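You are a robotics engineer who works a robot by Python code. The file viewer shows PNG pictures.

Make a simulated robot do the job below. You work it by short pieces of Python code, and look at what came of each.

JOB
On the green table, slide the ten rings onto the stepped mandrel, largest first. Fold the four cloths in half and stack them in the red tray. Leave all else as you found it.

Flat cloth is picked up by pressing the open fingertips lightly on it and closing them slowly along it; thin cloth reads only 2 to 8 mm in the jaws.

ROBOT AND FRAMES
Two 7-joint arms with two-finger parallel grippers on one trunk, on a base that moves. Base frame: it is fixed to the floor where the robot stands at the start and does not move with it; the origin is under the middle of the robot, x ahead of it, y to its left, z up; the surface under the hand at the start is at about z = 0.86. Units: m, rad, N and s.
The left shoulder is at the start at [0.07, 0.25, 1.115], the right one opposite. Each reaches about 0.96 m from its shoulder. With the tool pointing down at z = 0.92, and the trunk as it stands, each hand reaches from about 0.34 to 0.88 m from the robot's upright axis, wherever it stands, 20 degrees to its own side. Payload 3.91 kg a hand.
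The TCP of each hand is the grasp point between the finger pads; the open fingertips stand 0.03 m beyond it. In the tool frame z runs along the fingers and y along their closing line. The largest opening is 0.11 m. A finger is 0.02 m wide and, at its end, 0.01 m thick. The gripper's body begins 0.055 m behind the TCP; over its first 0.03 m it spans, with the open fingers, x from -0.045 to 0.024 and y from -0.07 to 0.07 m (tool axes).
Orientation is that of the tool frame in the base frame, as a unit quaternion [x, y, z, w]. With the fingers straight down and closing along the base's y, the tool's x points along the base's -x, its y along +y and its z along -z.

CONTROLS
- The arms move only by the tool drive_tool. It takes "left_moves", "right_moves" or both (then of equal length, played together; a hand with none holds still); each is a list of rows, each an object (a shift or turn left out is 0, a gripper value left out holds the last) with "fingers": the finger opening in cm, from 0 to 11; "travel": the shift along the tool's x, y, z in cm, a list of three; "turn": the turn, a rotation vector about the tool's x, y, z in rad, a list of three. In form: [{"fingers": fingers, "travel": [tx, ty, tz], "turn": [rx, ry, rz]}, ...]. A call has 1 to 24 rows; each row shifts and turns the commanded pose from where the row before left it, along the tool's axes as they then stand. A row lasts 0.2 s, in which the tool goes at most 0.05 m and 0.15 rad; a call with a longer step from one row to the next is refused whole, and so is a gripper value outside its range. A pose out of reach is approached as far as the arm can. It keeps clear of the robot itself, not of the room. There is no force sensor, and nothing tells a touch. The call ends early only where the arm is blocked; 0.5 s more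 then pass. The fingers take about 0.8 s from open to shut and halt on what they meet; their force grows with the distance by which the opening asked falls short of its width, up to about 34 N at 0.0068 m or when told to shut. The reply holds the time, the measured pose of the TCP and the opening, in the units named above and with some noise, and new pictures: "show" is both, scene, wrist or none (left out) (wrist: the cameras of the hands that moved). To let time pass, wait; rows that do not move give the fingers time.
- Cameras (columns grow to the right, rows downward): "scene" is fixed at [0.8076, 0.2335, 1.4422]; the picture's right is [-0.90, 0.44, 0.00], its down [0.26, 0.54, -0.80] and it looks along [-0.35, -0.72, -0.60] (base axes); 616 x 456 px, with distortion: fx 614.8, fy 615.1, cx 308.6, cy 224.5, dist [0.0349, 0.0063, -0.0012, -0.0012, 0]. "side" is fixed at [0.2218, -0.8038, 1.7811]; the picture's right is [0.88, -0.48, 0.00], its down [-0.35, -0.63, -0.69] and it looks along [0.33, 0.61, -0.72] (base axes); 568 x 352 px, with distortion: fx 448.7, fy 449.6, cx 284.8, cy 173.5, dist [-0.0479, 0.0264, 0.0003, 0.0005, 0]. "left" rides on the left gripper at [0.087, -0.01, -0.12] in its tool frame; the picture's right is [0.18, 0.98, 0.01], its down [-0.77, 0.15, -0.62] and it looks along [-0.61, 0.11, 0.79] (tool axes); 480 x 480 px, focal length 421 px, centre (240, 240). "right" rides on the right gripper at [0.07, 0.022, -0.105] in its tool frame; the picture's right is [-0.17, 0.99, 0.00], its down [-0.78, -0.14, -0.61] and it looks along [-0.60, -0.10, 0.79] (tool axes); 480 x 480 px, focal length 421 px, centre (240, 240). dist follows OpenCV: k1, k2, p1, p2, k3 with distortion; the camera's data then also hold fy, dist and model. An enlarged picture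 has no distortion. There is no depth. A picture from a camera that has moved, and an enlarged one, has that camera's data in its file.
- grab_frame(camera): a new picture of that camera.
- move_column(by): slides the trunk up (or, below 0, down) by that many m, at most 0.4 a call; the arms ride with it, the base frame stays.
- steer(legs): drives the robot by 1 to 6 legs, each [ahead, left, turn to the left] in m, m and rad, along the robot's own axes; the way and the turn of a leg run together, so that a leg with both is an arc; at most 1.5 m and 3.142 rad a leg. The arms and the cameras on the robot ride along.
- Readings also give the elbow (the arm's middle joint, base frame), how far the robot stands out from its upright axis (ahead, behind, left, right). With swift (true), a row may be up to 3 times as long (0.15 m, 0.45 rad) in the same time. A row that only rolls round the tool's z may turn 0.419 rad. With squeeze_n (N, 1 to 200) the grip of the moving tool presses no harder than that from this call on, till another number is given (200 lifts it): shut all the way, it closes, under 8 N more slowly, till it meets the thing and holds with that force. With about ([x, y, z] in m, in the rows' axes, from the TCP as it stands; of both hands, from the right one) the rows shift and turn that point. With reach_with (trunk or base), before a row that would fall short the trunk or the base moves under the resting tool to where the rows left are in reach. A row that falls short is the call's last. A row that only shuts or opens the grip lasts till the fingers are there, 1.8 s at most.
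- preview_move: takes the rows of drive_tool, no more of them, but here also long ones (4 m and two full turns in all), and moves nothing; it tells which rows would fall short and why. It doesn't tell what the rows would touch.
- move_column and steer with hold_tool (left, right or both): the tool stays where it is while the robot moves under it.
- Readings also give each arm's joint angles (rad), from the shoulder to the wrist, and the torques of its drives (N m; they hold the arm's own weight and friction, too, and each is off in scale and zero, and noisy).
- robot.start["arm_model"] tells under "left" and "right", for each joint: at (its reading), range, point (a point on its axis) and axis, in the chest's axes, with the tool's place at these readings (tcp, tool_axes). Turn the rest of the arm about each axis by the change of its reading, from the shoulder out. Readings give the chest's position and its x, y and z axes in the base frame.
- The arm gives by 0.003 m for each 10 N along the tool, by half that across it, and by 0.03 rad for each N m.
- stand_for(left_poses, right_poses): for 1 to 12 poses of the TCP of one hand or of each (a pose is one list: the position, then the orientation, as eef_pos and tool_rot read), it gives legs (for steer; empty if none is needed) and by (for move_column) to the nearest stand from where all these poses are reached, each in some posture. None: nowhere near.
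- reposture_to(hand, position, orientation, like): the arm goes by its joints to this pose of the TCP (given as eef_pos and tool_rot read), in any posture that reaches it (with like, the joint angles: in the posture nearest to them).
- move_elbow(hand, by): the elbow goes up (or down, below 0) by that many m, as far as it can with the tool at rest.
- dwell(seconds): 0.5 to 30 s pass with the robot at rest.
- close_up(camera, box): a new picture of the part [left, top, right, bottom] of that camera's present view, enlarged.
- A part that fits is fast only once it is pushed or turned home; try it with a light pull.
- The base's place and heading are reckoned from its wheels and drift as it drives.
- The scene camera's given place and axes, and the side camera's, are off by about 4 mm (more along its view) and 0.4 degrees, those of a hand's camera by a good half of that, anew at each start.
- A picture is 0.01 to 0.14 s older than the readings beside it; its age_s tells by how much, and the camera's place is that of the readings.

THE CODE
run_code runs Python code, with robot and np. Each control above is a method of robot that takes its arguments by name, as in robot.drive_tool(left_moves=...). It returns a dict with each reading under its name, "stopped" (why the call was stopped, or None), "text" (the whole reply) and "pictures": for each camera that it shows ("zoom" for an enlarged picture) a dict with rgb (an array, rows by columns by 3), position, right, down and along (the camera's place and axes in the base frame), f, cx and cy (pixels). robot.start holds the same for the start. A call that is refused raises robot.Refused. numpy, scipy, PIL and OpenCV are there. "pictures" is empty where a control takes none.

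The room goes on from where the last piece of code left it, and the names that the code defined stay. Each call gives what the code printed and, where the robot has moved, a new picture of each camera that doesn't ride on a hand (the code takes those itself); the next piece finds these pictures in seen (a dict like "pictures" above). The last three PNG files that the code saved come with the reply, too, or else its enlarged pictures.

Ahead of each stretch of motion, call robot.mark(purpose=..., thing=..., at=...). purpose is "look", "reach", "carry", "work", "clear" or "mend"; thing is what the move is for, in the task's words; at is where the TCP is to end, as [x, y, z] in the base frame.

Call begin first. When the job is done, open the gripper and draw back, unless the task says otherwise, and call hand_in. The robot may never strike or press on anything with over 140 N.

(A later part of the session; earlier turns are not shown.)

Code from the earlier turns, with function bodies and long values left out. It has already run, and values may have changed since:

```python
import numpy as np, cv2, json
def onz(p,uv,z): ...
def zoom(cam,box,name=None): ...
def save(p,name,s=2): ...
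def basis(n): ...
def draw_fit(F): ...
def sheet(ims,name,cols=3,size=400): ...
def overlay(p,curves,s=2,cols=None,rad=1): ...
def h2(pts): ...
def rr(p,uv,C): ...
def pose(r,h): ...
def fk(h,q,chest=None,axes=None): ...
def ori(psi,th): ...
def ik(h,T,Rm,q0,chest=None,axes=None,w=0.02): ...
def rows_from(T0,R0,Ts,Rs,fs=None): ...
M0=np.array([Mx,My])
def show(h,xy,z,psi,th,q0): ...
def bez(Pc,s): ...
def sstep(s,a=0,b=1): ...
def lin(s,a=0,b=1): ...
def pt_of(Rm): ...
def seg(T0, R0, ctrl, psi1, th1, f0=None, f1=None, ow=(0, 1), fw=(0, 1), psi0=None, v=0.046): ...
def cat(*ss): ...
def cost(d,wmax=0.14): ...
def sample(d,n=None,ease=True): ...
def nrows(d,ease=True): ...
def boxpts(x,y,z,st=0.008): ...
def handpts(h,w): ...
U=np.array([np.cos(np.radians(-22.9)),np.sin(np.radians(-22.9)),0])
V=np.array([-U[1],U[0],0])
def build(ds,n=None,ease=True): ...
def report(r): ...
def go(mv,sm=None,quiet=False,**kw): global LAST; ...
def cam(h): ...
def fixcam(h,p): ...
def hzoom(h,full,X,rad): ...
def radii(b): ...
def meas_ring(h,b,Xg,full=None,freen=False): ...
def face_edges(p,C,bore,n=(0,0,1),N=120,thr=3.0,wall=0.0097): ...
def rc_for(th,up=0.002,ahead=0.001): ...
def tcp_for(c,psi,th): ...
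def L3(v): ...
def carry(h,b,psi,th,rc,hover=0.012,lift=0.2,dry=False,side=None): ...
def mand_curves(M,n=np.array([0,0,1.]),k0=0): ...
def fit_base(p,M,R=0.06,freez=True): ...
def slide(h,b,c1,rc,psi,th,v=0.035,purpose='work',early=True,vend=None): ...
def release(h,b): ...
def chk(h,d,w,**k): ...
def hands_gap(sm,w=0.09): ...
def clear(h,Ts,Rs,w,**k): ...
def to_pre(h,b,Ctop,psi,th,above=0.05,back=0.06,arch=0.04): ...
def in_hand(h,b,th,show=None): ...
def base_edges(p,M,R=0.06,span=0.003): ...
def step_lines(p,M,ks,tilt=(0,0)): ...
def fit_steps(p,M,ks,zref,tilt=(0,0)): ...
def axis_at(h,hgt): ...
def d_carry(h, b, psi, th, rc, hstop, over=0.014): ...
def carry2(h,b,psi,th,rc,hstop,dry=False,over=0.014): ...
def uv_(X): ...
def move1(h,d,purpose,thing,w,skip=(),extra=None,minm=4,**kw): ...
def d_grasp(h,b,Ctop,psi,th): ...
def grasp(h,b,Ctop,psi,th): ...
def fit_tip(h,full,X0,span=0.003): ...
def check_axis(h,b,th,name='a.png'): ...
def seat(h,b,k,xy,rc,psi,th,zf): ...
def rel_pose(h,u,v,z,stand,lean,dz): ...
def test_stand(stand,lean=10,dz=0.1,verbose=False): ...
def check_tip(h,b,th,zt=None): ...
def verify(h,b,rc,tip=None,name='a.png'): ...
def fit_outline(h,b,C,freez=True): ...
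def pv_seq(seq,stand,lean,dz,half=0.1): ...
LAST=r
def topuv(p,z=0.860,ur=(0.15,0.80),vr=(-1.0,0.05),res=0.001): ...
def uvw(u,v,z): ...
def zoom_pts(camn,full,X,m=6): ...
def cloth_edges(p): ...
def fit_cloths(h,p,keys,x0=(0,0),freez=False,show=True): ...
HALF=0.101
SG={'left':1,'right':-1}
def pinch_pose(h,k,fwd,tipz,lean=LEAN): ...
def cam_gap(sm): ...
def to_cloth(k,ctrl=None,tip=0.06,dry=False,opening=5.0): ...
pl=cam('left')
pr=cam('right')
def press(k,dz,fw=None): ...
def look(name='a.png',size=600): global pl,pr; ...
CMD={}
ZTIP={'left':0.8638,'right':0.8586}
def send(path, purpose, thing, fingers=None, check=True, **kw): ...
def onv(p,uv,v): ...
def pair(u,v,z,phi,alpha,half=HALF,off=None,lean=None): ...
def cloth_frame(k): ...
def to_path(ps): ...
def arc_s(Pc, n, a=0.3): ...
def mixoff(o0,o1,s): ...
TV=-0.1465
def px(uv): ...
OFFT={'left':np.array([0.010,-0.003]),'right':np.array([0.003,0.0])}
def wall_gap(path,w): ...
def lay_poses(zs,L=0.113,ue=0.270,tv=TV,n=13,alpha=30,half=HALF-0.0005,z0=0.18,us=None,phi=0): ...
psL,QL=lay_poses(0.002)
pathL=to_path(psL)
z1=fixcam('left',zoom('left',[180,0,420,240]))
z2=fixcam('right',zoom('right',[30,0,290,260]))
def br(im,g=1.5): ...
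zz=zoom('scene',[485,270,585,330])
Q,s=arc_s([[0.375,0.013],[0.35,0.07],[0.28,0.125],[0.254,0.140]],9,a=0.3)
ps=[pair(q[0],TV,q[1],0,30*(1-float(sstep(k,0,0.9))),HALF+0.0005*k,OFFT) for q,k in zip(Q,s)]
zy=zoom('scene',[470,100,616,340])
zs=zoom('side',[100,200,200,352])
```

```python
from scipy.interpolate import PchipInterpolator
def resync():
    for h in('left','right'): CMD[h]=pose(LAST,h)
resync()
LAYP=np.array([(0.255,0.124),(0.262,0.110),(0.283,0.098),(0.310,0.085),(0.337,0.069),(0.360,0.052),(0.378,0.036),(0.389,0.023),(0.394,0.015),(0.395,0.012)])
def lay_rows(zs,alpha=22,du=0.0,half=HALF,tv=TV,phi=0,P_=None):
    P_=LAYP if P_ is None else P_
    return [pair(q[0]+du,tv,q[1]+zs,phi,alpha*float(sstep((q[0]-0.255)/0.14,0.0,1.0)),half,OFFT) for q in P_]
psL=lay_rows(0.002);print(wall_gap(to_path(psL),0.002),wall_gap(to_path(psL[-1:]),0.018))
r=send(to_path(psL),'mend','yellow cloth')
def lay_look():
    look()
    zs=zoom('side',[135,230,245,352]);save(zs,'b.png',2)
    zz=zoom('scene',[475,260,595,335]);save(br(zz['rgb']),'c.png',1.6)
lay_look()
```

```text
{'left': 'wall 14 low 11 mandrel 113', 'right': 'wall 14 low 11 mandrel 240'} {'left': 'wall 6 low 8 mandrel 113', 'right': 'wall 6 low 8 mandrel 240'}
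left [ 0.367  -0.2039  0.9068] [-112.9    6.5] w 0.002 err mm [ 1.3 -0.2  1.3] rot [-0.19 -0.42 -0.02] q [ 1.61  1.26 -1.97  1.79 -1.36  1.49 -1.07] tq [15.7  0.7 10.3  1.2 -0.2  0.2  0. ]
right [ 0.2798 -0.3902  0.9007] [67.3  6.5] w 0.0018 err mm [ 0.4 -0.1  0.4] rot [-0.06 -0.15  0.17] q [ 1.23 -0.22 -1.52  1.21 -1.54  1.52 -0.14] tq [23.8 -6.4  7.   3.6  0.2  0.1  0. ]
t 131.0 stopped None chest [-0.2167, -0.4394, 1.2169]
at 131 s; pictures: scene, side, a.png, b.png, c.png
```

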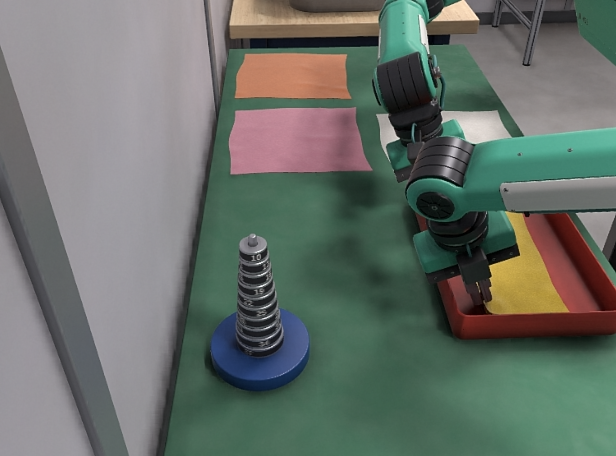

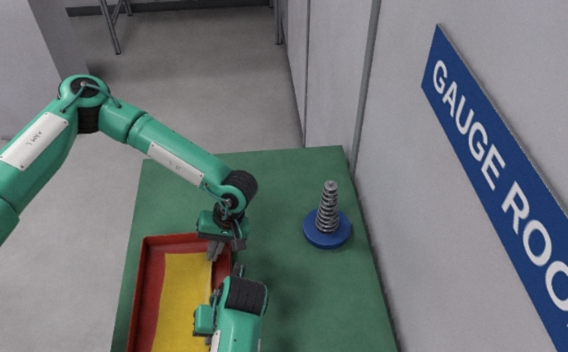

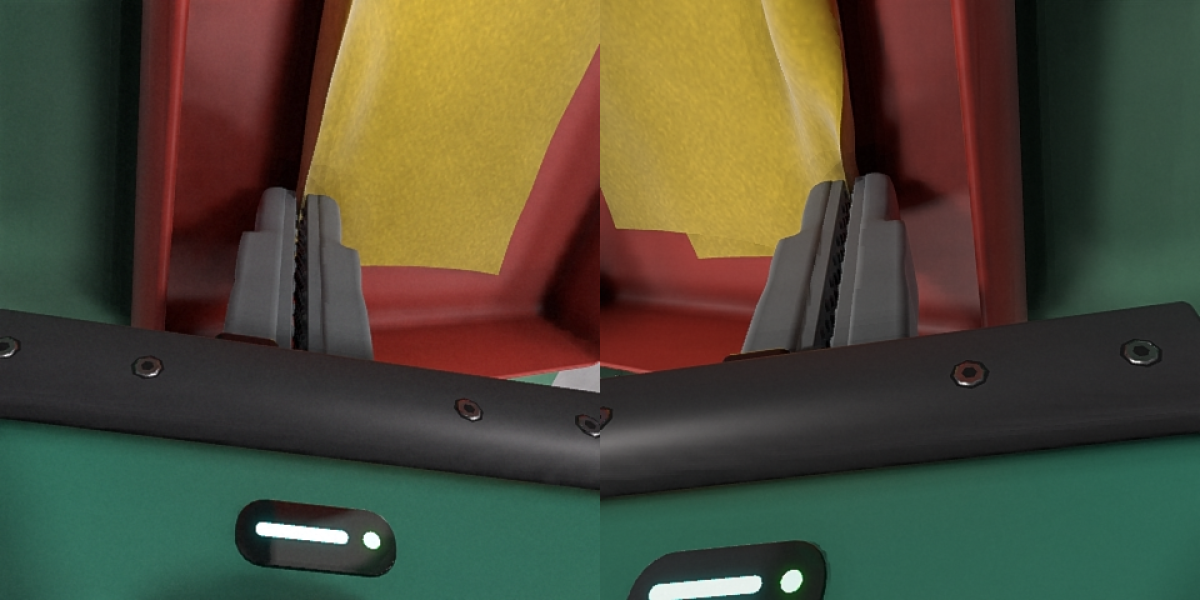

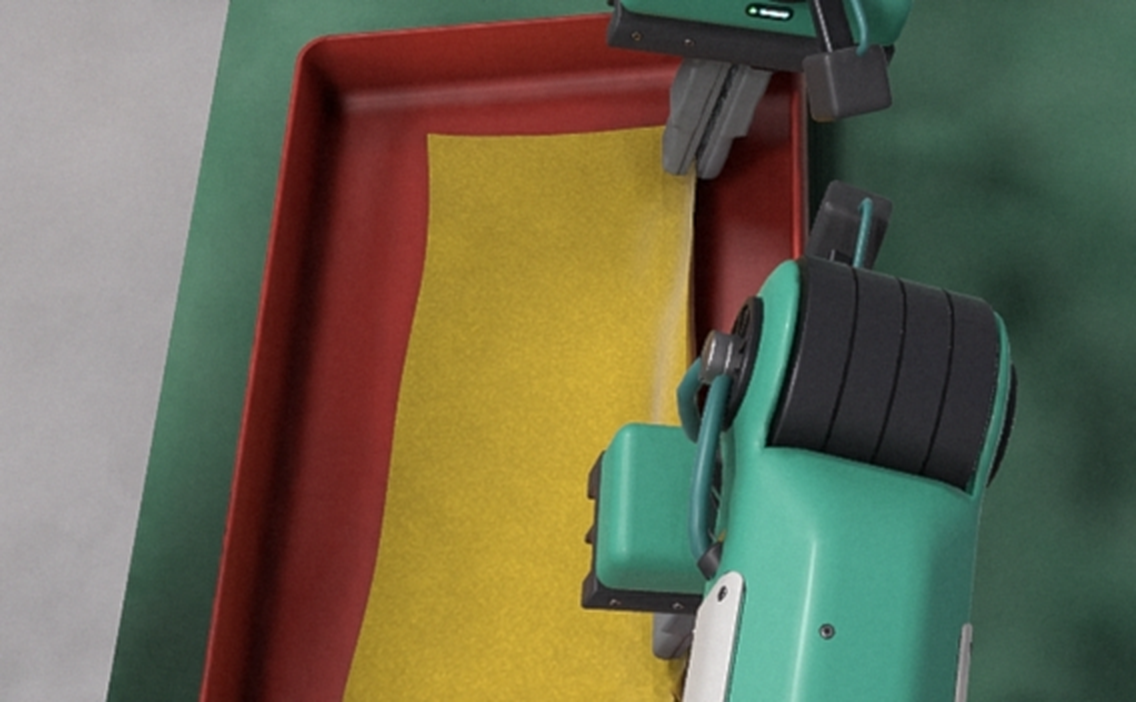

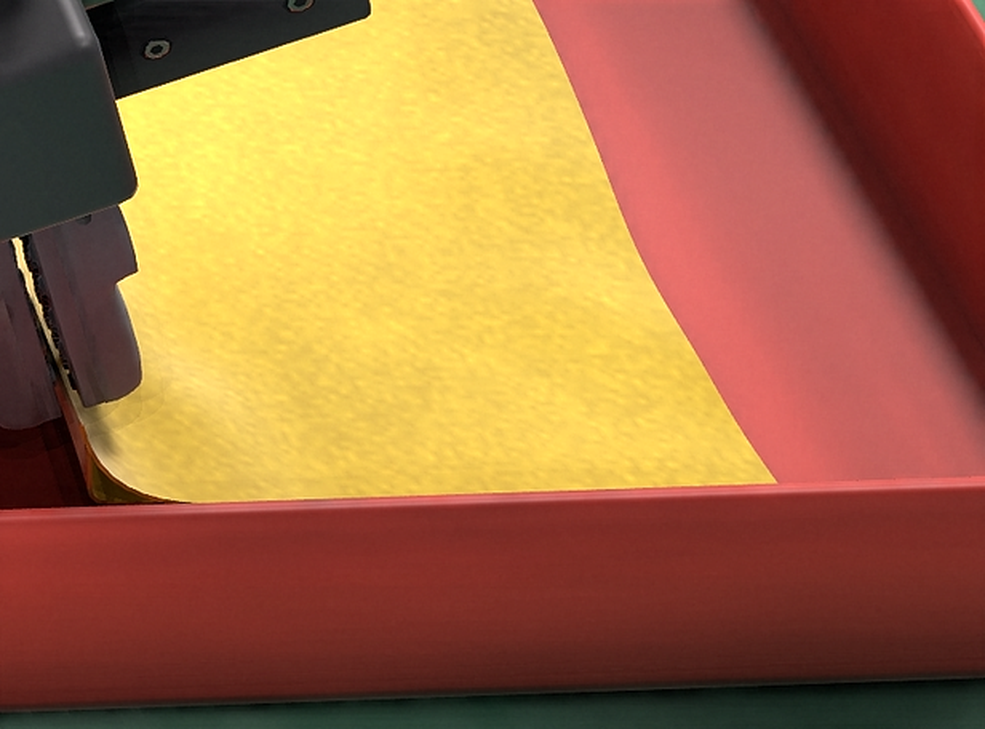

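```python
print('L top corner',uv_(onz(pl,px([(499,275)]),ZTIP['left']+0.004))-OFFT['left'])
print('R top corner',uv_(onz(pr,px([(16,227)]),ZTIP['right']+0.004))-OFFT['right'],'lower corner',uv_(onz(pr,px([(97,258)]),ZTIP['right']+0.002))-OFFT['right'])
for h in CMD:
    T,Rm=pose(LAST,h);tip=T+0.03*Rm[:,2];print(h,uv_(tip)-OFFT[h],(tip[2]-ZTIP[h]).round(4))
z1=fixcam('left',zoom('left',[200,40,440,280]));z2=fixcam('right',zoom('right',[0,30,240,270]))
sheet([br(z1['rgb'],1.2),br(z2['rgb'],1.2)],'b.png',cols=2,size=720)
```

```text
L top corner [[ 0.2841 -0.0131]]
R top corner [[ 0.2693 -0.26  ]] lower corner [[ 0.306  -0.2745]]
left [[ 0.3965 -0.0452]] 0.0152
right [[ 0.3955 -0.2475]] 0.0144
at 131 s; pictures: b.png
```

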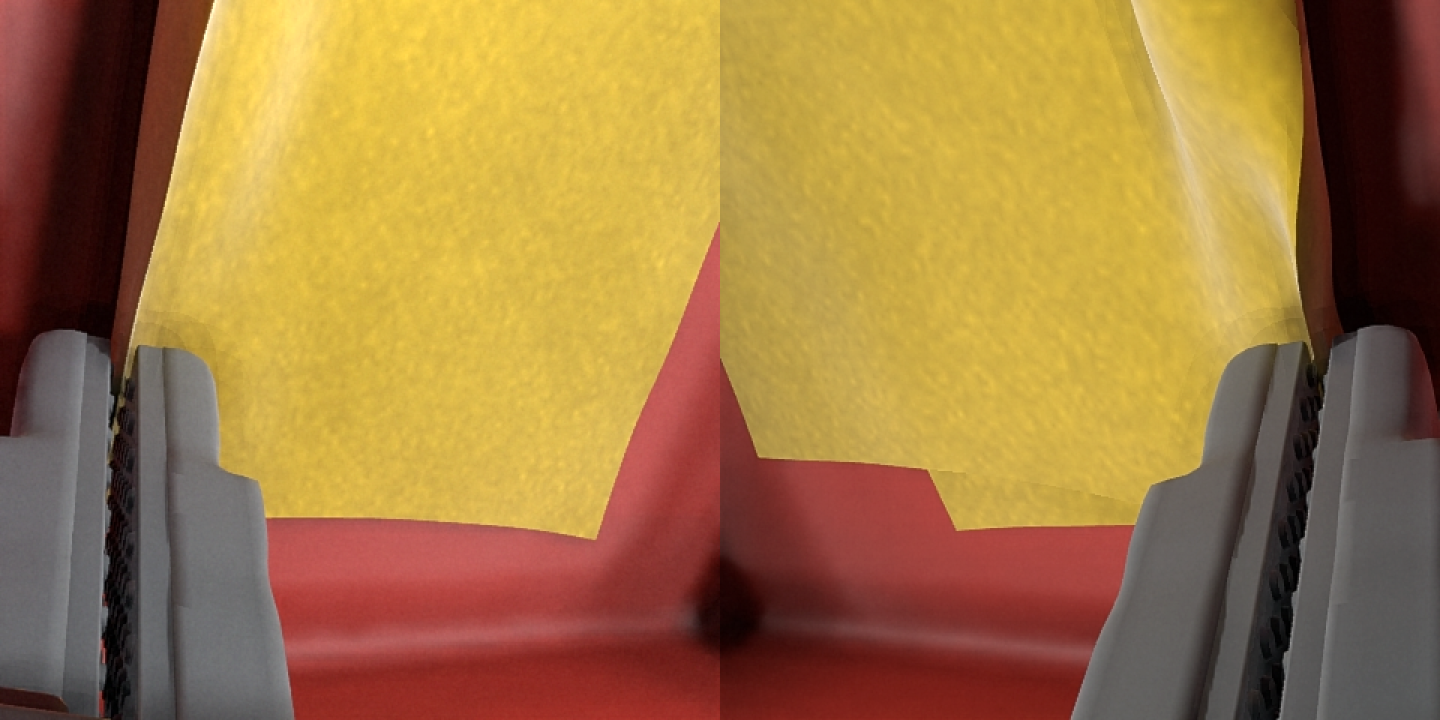

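```python
def let_go(k,w=1.4,back=(0.0,0.0,0.008,0.022,0.04,0.05)):
    path={h:([CMD[h][0]-CMD[h][1][:,2]*b for b in back],[CMD[h][1]]*len(back)) for h in('left','right')}
    print(wall_gap(path,w/100))
    return send(path,'clear',k+' cloth',fingers=[w]*len(back))
r=let_go('yellow');lay_look()
```

```text
{'left': 'wall 8 low 9 mandrel 108', 'right': 'wall 8 low 9 mandrel 230'}
left [ 0.3853 -0.2055  0.9535] [-112.9    6.5] w 0.0139 err mm [0.4 0.7 1.9] rot [-0.19 -0.42 -0.02] q [ 1.67  1.26 -1.92  1.77 -1.32  1.6  -1.08] tq [16.4 -1.3 10.5  0.8 -0.1  0.4  0.1]
right [ 0.2944 -0.402   0.947 ] [67.2  6.3] w 0.0139 err mm [-0.1  0.2  0.6] rot [-0.13 -0.03  0.1 ] q [ 1.3  -0.21 -1.47  1.21 -1.49  1.58 -0.15] tq [25.6 -5.   8.1  2.9  0.2  0.   0. ]
t 132.9 stopped None chest [-0.2165, -0.4392, 1.2169]
at 133 s; pictures: scene, side, a.png, b.png, c.png
```

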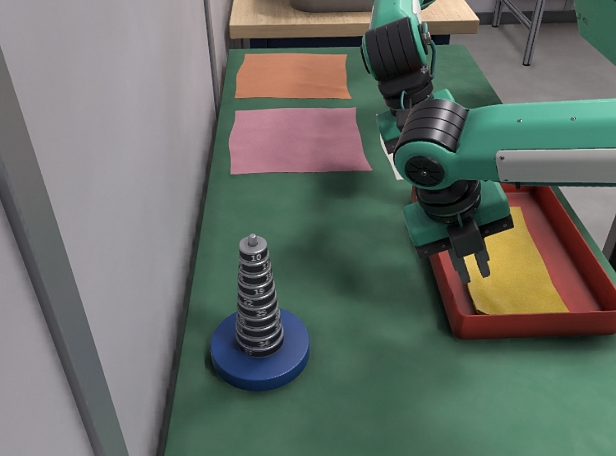

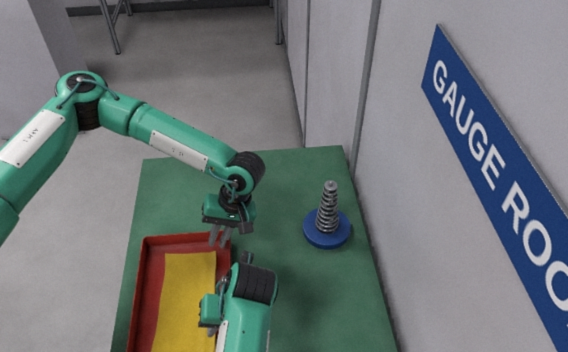

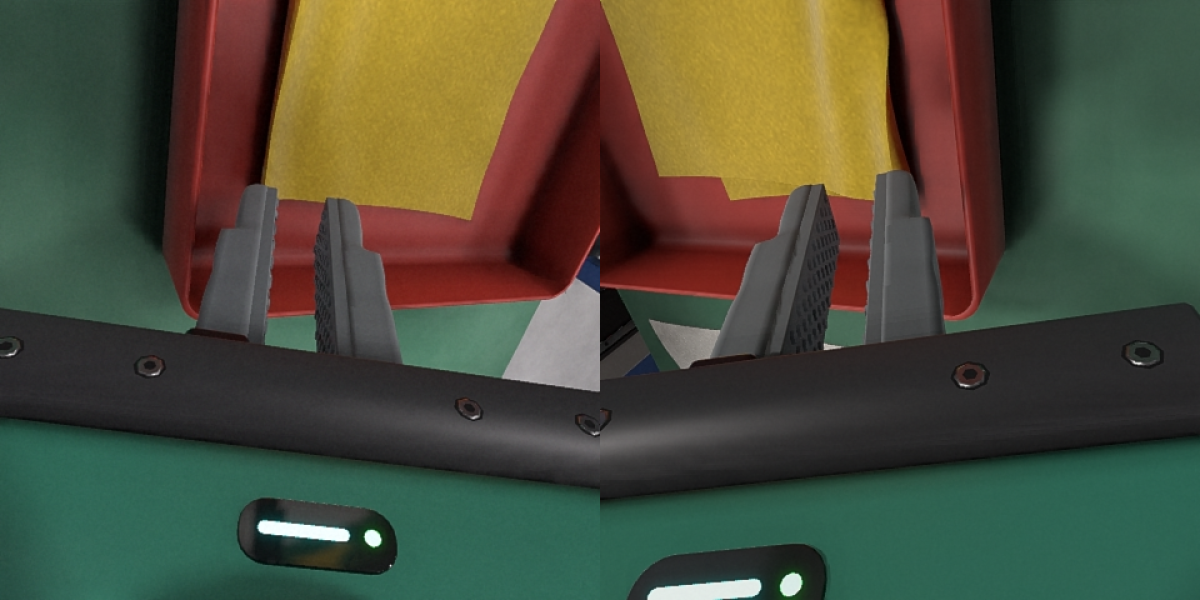

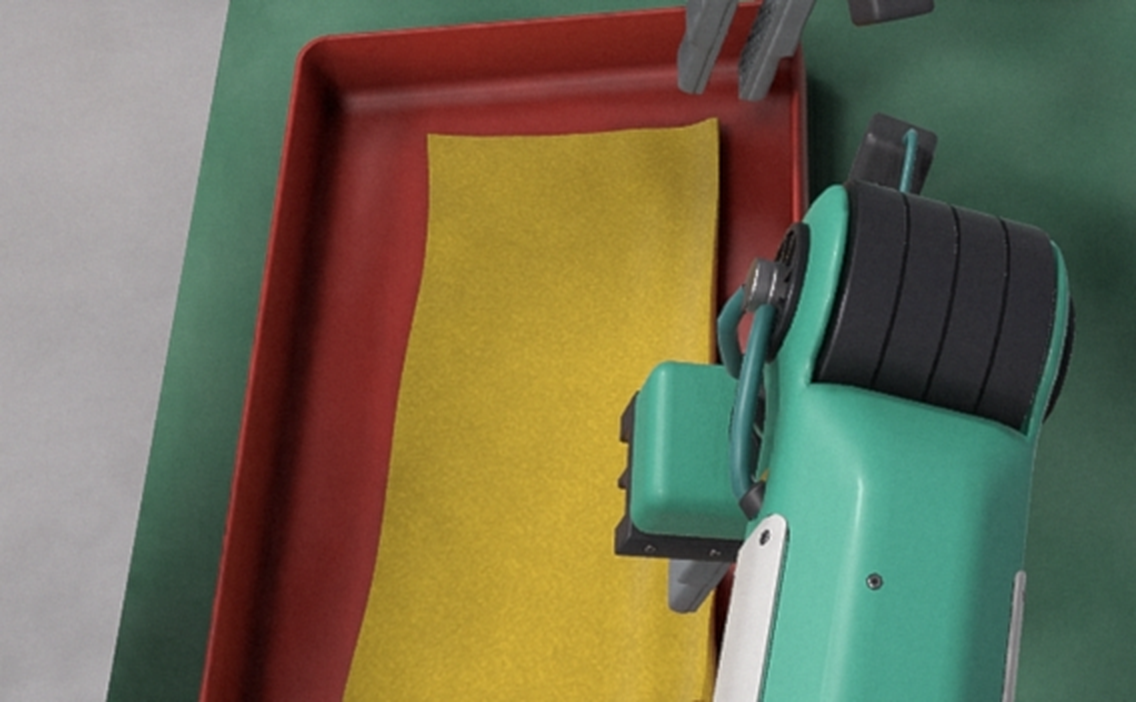

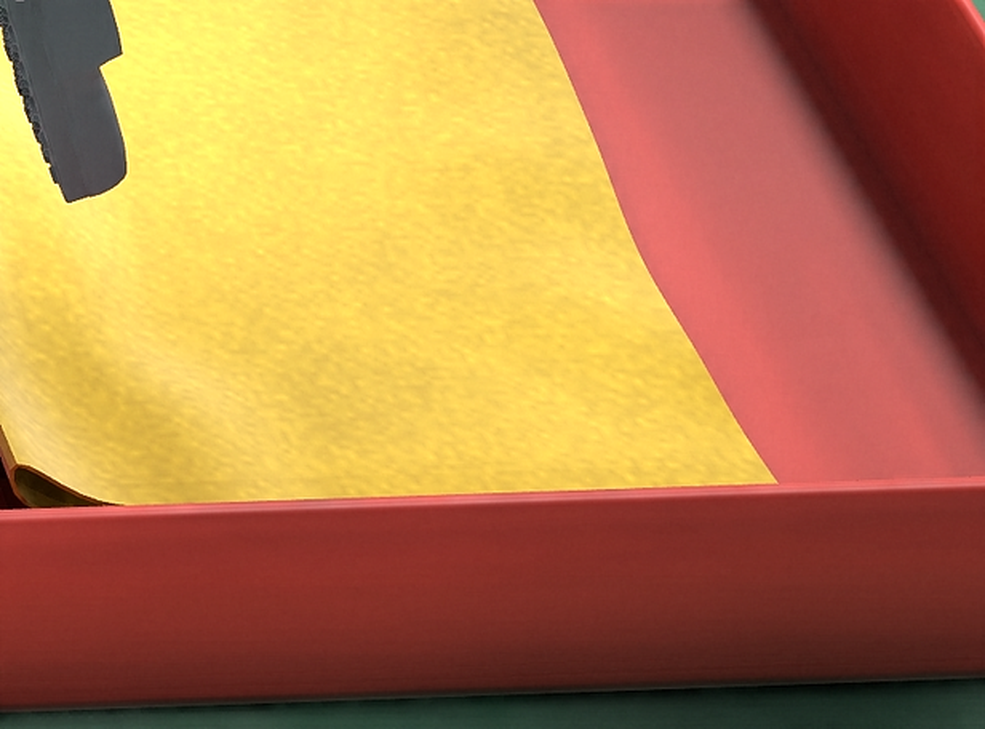

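```python
def tr(h,p,uv,dz=0.004): return (uv_(onz(p,px(uv),ZTIP[h]+dz))-OFFT[h]).round(4).tolist()
print('L top',tr('left',pl,[(471,220)]),'fold',tr('left',pl,[(265,180),(292,10)],0.008))
print('R top',tr('right',pr,[(59,176)]),'low',tr('right',pr,[(131,200)],0.003),'fold',tr('right',pr,[(305,165),(287,10)],0.008))
resync()
Q,s=arc_s([[0.414,0.06],[0.37,0.06],[0.348,0.045],[0.348,0.002]],8,a=0.35)
ps=[pair(q[0],TV,q[1],0,22*(1-float(sstep(k,0,0.8))),HALF-0.003*k,OFFT,lean=6+k) for q,k in zip(Q,s)]
path=to_path(ps);print(wall_gap(path,0.014),cam_gap(path).min())
r=send(path,'mend','yellow cloth',fingers=[0.0]*8)
for h in CMD:
    T,Rm=pose(LAST,h);tip=T+0.03*Rm[:,2];print(h,uv_(tip)-OFFT[h],(tip[2]-ZTIP[h]).round(4))
lay_look()
```

```text
L top [[0.2841, -0.013]] fold [[0.4053, -0.0324], [0.4049, -0.0952]]
R top [[0.2695, -0.2602]] low [[0.3088, -0.2737]] fold [[0.4054, -0.2581], [0.4085, -0.2059]]
{'left': 'wall 18 low 3 mandrel 114', 'right': 'wall 18 low 3 mandrel 230'} 0.068
left [ 0.3113 -0.1844  0.8983] [-112.8    6.8] w 0.0 err mm [ 0.1 -1.   2.7] rot [ 0.19 -0.13  0.09] q [ 1.56  1.56 -1.94  2.14 -1.69  1.18 -0.99] tq [ 5.6  0.8  6.9  1.8 -0.2 -0.2  0. ]
right [ 0.2267 -0.3651  0.8934] [67.1  7. ] w 0.0 err mm [-0.1  0.1  3. ] rot [-0.1  -0.22  0.01] q [ 1.3  -0.21 -1.69  1.56 -1.87  1.39  0.22] tq [19.3 -5.   5.   1.8  0.1  0.1  0. ]
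t 135.1 stopped None chest [-0.2189, -0.4395, 1.2171]
left [[ 0.3485 -0.0493]] 0.0047
right [[ 0.348  -0.2445]] 0.005
at 135 s; pictures: scene, side, a.png, b.png, c.png
```

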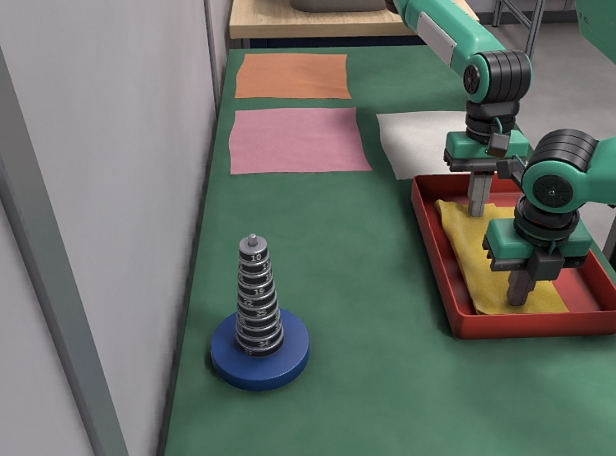

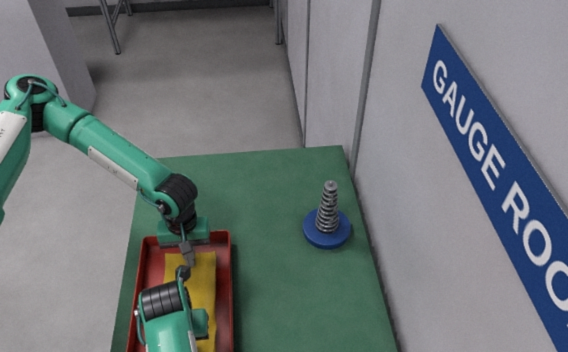

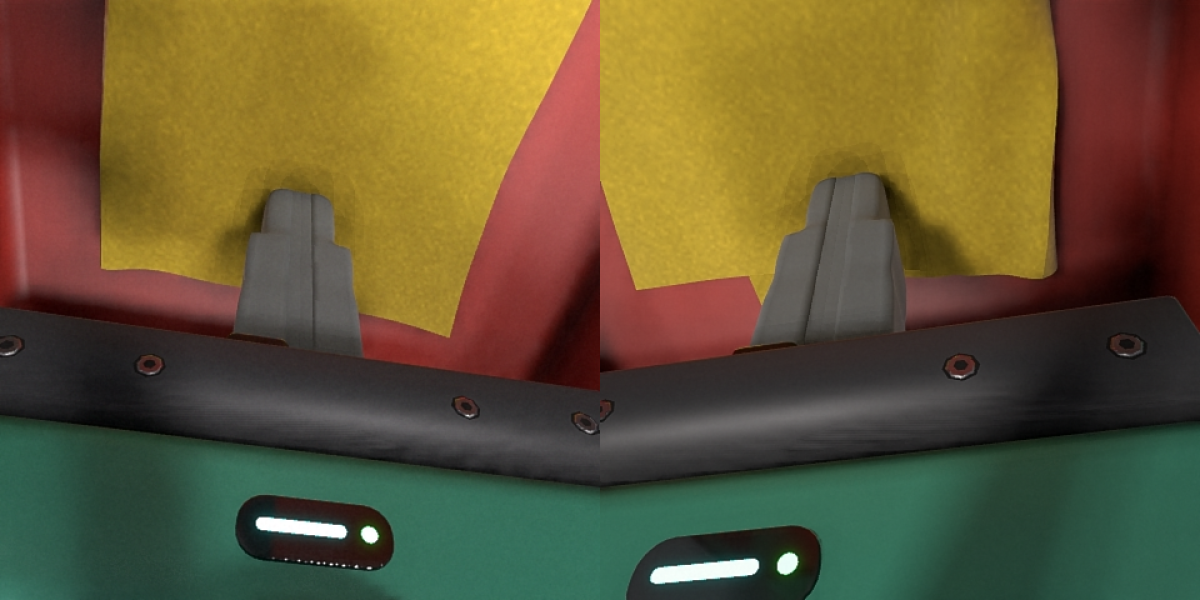

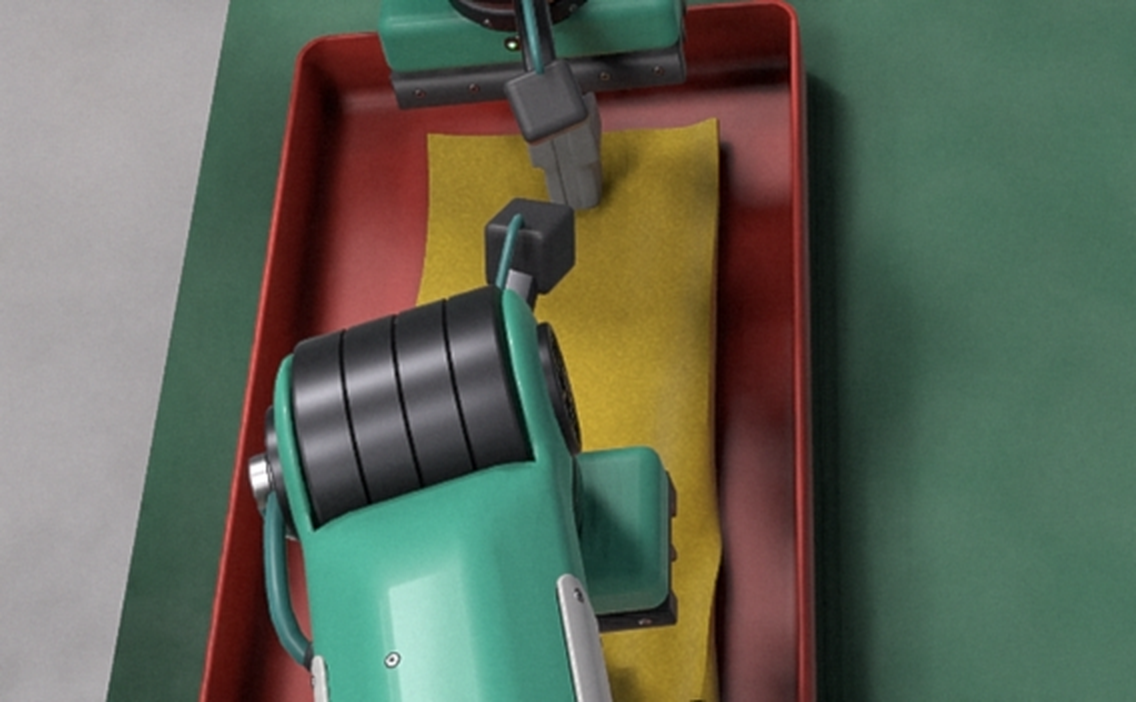

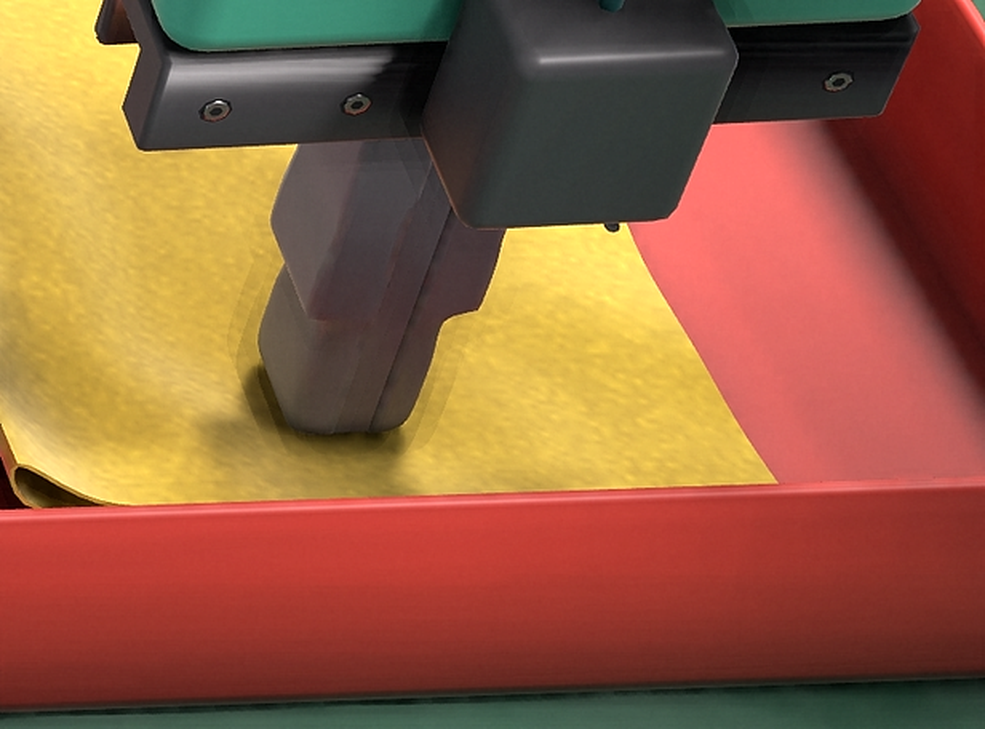

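```python
def stroke(f): return pair(0.348+0.0235*f,TV-0.006*f,0.003,7.2*f,0,HALF-0.003,OFFT,lean=7)
print('before: L top',tr('left',pl,[(451,337)]),'fold',tr('left',pl,[(101,268)],0.008),'R top',tr('right',pr,[(36,290)]),'low edge',tr('right',pr,[(160,300)],0.003),'fold',tr('right',pr,[(456,270)],0.008))
r=send(to_path([stroke(f) for f in(0.02,0.12,0.24,0.36)]),'mend','yellow cloth')
look();zz=zoom('scene',[425,180,545,250]);save(br(zz['rgb']),'c.png',1.6)
```

```text
before: L top [[0.2835, -0.0136]] fold [[0.4095, -0.0226]] R top [[0.2687, -0.2613]] low edge [[0.308, -0.2724]] fold [[0.4054, -0.2746]]
left [ 0.3138 -0.1875  0.8981] [-110.2    6.6] w 0.0 err mm [-0.  -0.5  1.5] rot [ 0.29 -0.23  0.08] q [ 1.56  1.55 -1.94  2.14 -1.69  1.18 -0.93] tq [ 7.2  0.9  8.   1.6 -0.5 -0.3  0. ]
right [ 0.2377 -0.3718  0.8938] [69.6  7.3] w 0.0 err mm [-0.3  0.4  2.4] rot [ 0.29 -0.19 -0.09] q [ 1.31 -0.2  -1.68  1.53 -1.85  1.38  0.15] tq [21.6 -3.4  6.4  1.7 -0.2  0.   0. ]
t 136.1 stopped None chest [-0.2187, -0.4392, 1.2168]
at 136 s; pictures: scene, side, a.png, c.png
```

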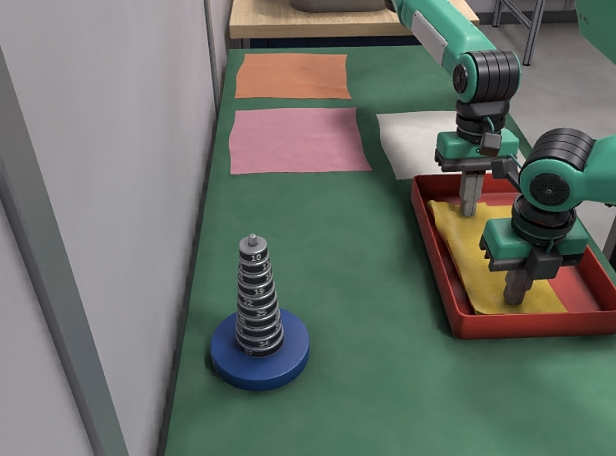

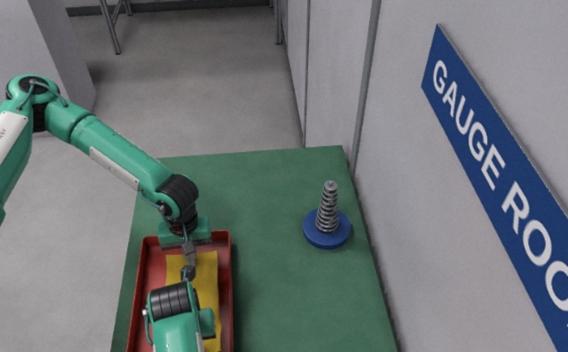

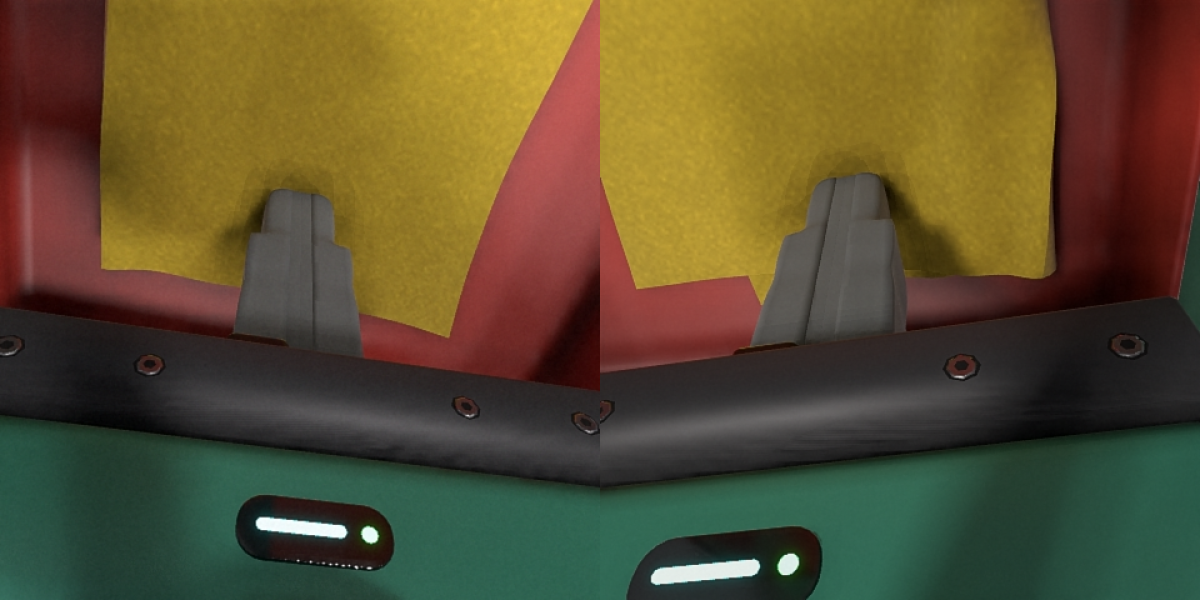

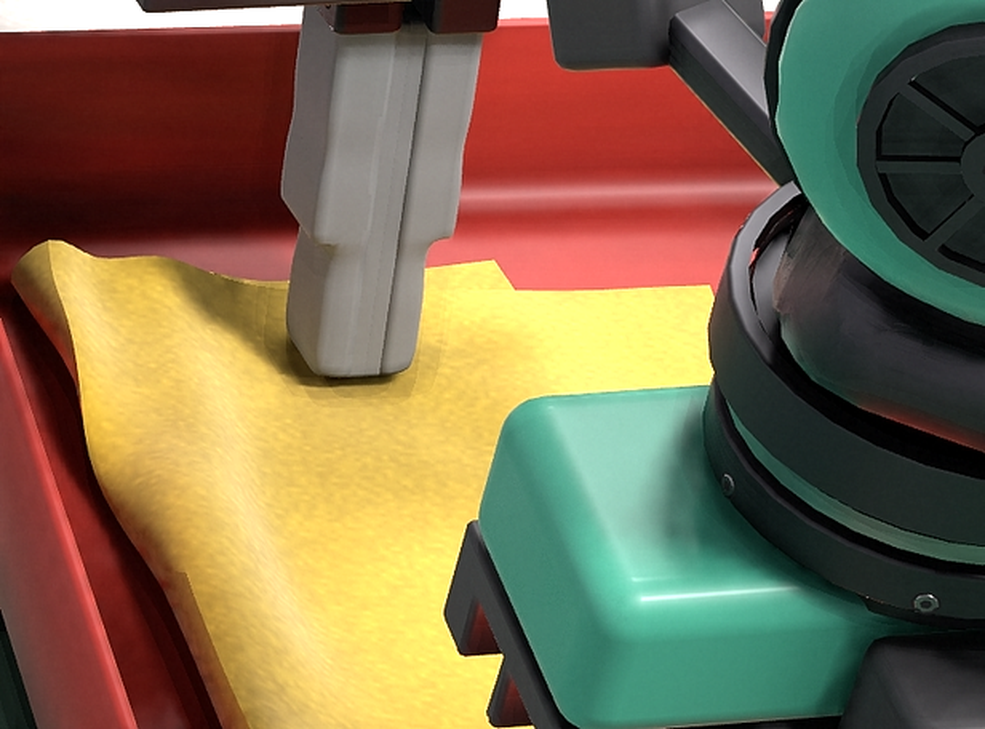

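```python
ps=[stroke(f) for f in(0.25,0.0,-0.25,-0.42,-0.45)]
def one(h,u,v,z,phi=0,alpha=0,lean=6,off=None):
    dv=np.array([-np.sin(np.radians(phi)),np.cos(np.radians(phi))]);c=np.array([u,v])-SG[h]*HALF*dv
    return pair(c[0],c[1],z,phi,alpha,HALF,off or OFFT,lean)[h]
def tip_uv(h,pose_=None):
    T,Rm=pose(LAST,h) if pose_ is None else pose_;tip=T+0.03*Rm[:,2];return np.r_[uv_(tip)[0]-OFFT[h],tip[2]-ZTIP[h]].round(4)
a=tip_uv('left',ps[-1]['left']);b=tip_uv('right',ps[-1]['right']);print(a,b)
for k,z in((0.0,0.012),(0.2,0.03),(0.65,0.042),(1,0.045)):
    ps.append({'left':one('left',a[0],a[1]+0.02*k,z,-3.2*(1-k),0,7+3*k),'right':one('right',b[0]+(0.28-b[0])*k,b[1],z,-3.2,0,7-3*k)})
path=to_path(ps);print(wall_gap(path,0.025),cam_gap(path).min())
r=send(path,'mend','yellow cloth',fingers={'left':[0]*9,'right':[0]*6+[2.5]*3})
look();zz=zoom('scene',[415,170,616,335]);save(br(zz['rgb'],1.3),'c.png',1.8)
```

```text
[ 0.343 -0.046  0.003] [ 0.3319 -0.2416  0.003 ]
{'left': 'wall 24 low 4 mandrel 227', 'right': 'wall 21 low 4 mandrel 312'} 0.068
left [ 0.316  -0.1607  0.938 ] [-112.8   10.1] w 0.0 err mm [ 0.1 -1.4 -0.3] rot [-0.1  -0.01  0.06] q [ 1.59  1.65 -1.85  2.13 -1.55  1.27 -1.12] tq [ 7.5  0.6  9.5  2.  -0.2 -0.1 -0. ]
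right [ 0.1658 -0.3352  0.9341] [63.9  4.1] w 0.0251 err mm [ 0.  -0.6  0.6] rot [ 0.   -0.32  0.  ] q [ 1.35 -0.28 -1.66  1.68 -1.83  1.5   0.46] tq [19.8 -4.2  9.2  2.  -0.1  0.   0. ]
t 138.4 stopped None chest [-0.2176, -0.4388, 1.2168]
at 138 s; pictures: scene, side, a.png, c.png
```

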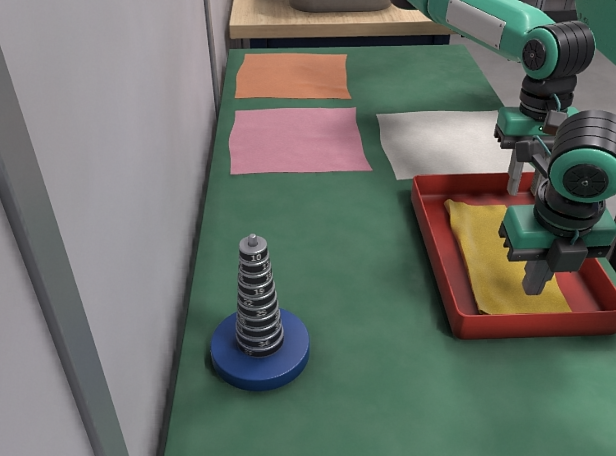

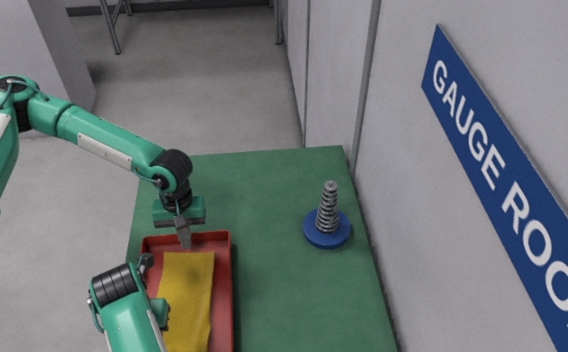

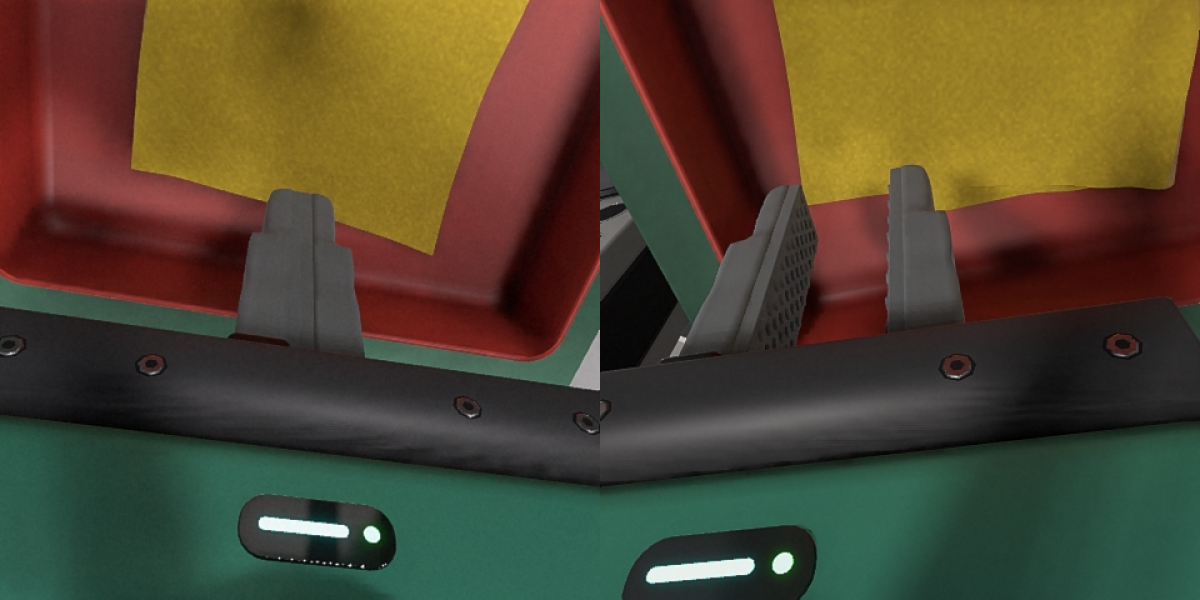

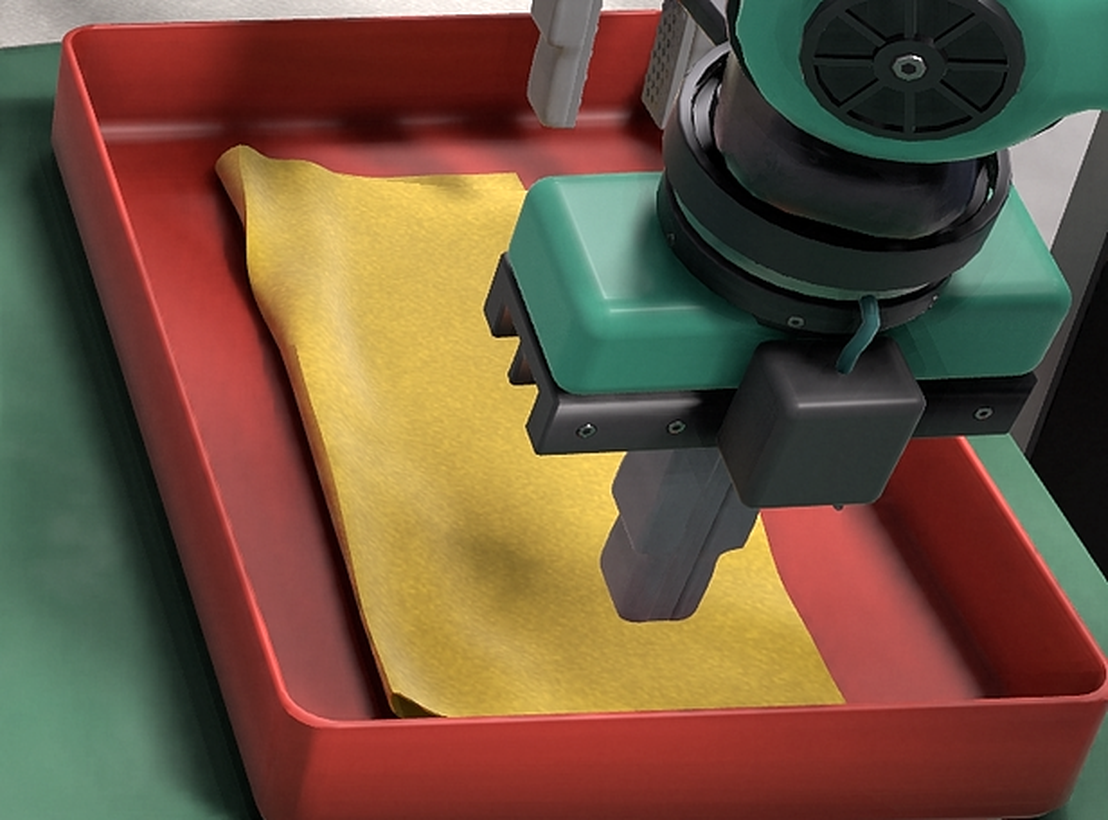

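```python
print('R top edge',tr('right',pr,[(204,200),(194,140),(176,10)]),'side',tr('right',pr,[(215,205),(285,193)]),'low side',tr('right',pr,[(348,210)],0.003),'fold',tr('right',pr,[(574,185),(598,40)],0.008))
print('L top',tr('left',pl,[(433,255)]),'fold',tr('left',pl,[(132,167)],0.008))
print('scene low corner',uv_(onz(zz,np.array([(517,174)])/1.8,0.864)))
z2=fixcam('right',zoom('right',[120,60,480,260]));save(br(z2['rgb'],1.4),'a.png',2.4)
print(tip_uv('right'),tip_uv('left'))
```

```text
R top edge [[0.2541, -0.2524], [0.2581, -0.2297], [0.2664, -0.1896]] side [[0.2575, -0.2553], [0.2849, -0.2566]] low side [[0.307, -0.2694]] fold [[0.3897, -0.276], [0.3943, -0.2276]]
L top [[0.2808, -0.0078]] fold [[0.405, -0.0247]]
scene low corner [[ 0.2916 -0.2703]]
[ 0.2804 -0.2421  0.0456] [ 0.3437 -0.0273  0.0447]
at 138 s; pictures: a.png
```

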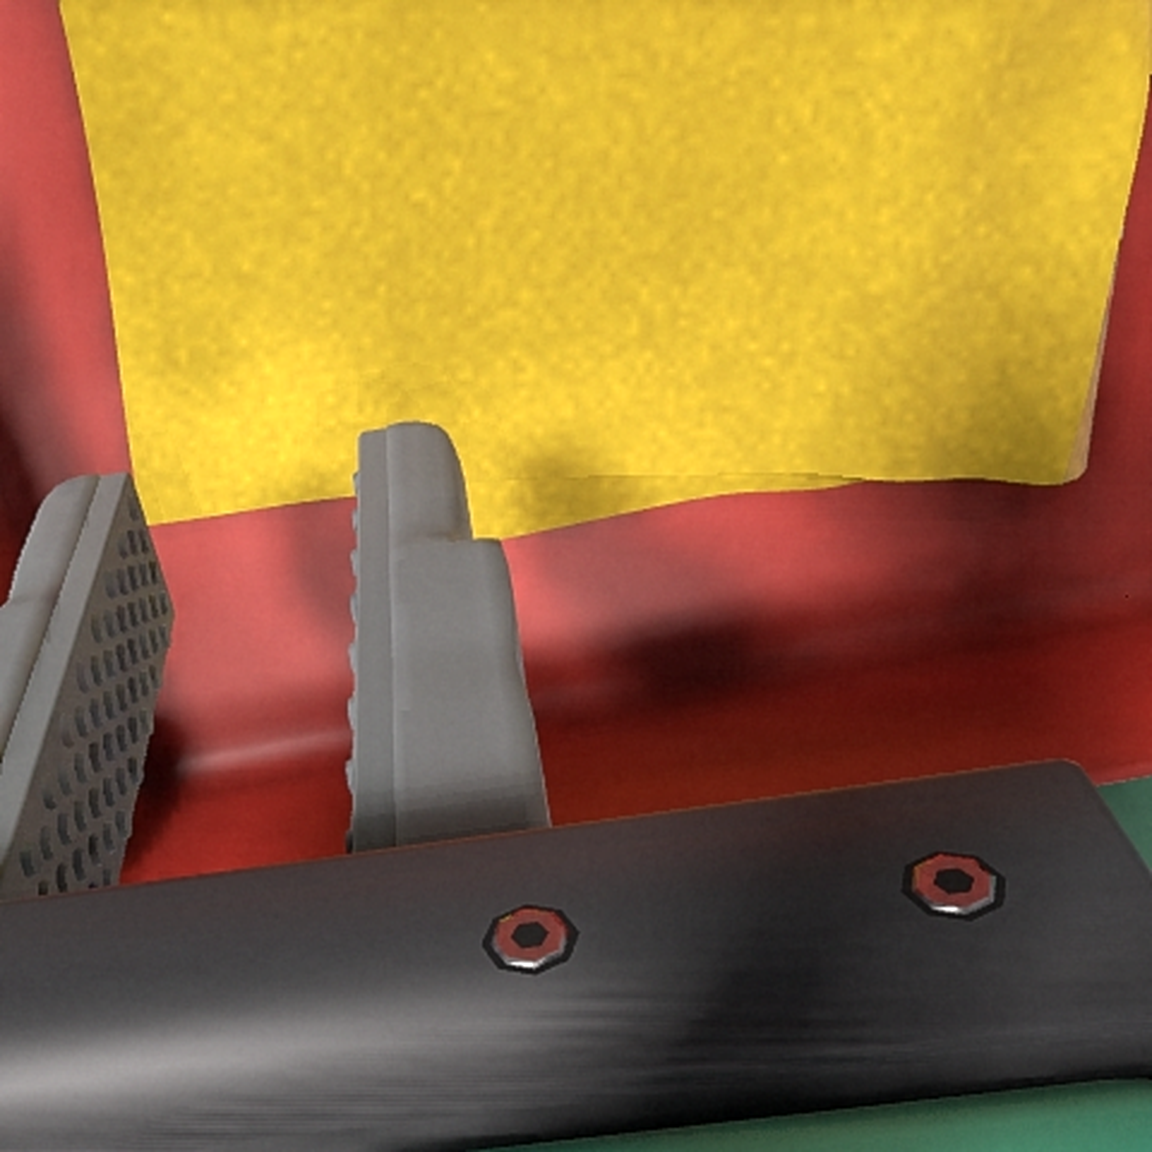

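```python
resync()
e=0.2558;uc=e+0.0135;vc=-0.2425
Q,s=arc_s([[0.2804,0.0456],[uc,0.03],[uc,0.0]],5,a=0.45)
ps=[one('right',q[0],vc,q[1],-3.2-3*k,0,4-2*k) for q,k in zip(Q,s)]
path={'right':([p[0] for p in ps],[p[1] for p in ps])};print(wall_gap(path,0.021))
r=send(path,'mend','yellow cloth',fingers=[2.05]*5);print(tip_uv('right'))
pr=cam('right');z2=fixcam('right',zoom('right',[100,60,340,300]));save(br(z2['rgb'],1.4),'a.png',1.6)
```

```text
{'right': 'wall 6 low 2 mandrel 371'}
left [ 0.3153 -0.1597  0.9376] [-113.   10.] w 0.0  q [ 1.59  1.65 -1.85  2.13 -1.56  1.27 -1.12] tq [ 8.1  0.6  9.9  1.8 -0.2  0.   0. ]
right [ 0.1563 -0.3293  0.8933] [60.9  2.1] w 0.02 err mm [0.3 1.  4.7] rot [ 0.07 -0.09  0.02] q [ 1.29 -0.31 -1.73  1.63 -1.86  1.48  0.52] tq [16.7 -4.2  3.7  2.2 -0.  -0.4  0. ]
t 139.8 stopped None chest [-0.2185, -0.4388, 1.2168]
[ 0.2693 -0.2414  0.0047]
at 140 s; pictures: scene, side, a.png
```

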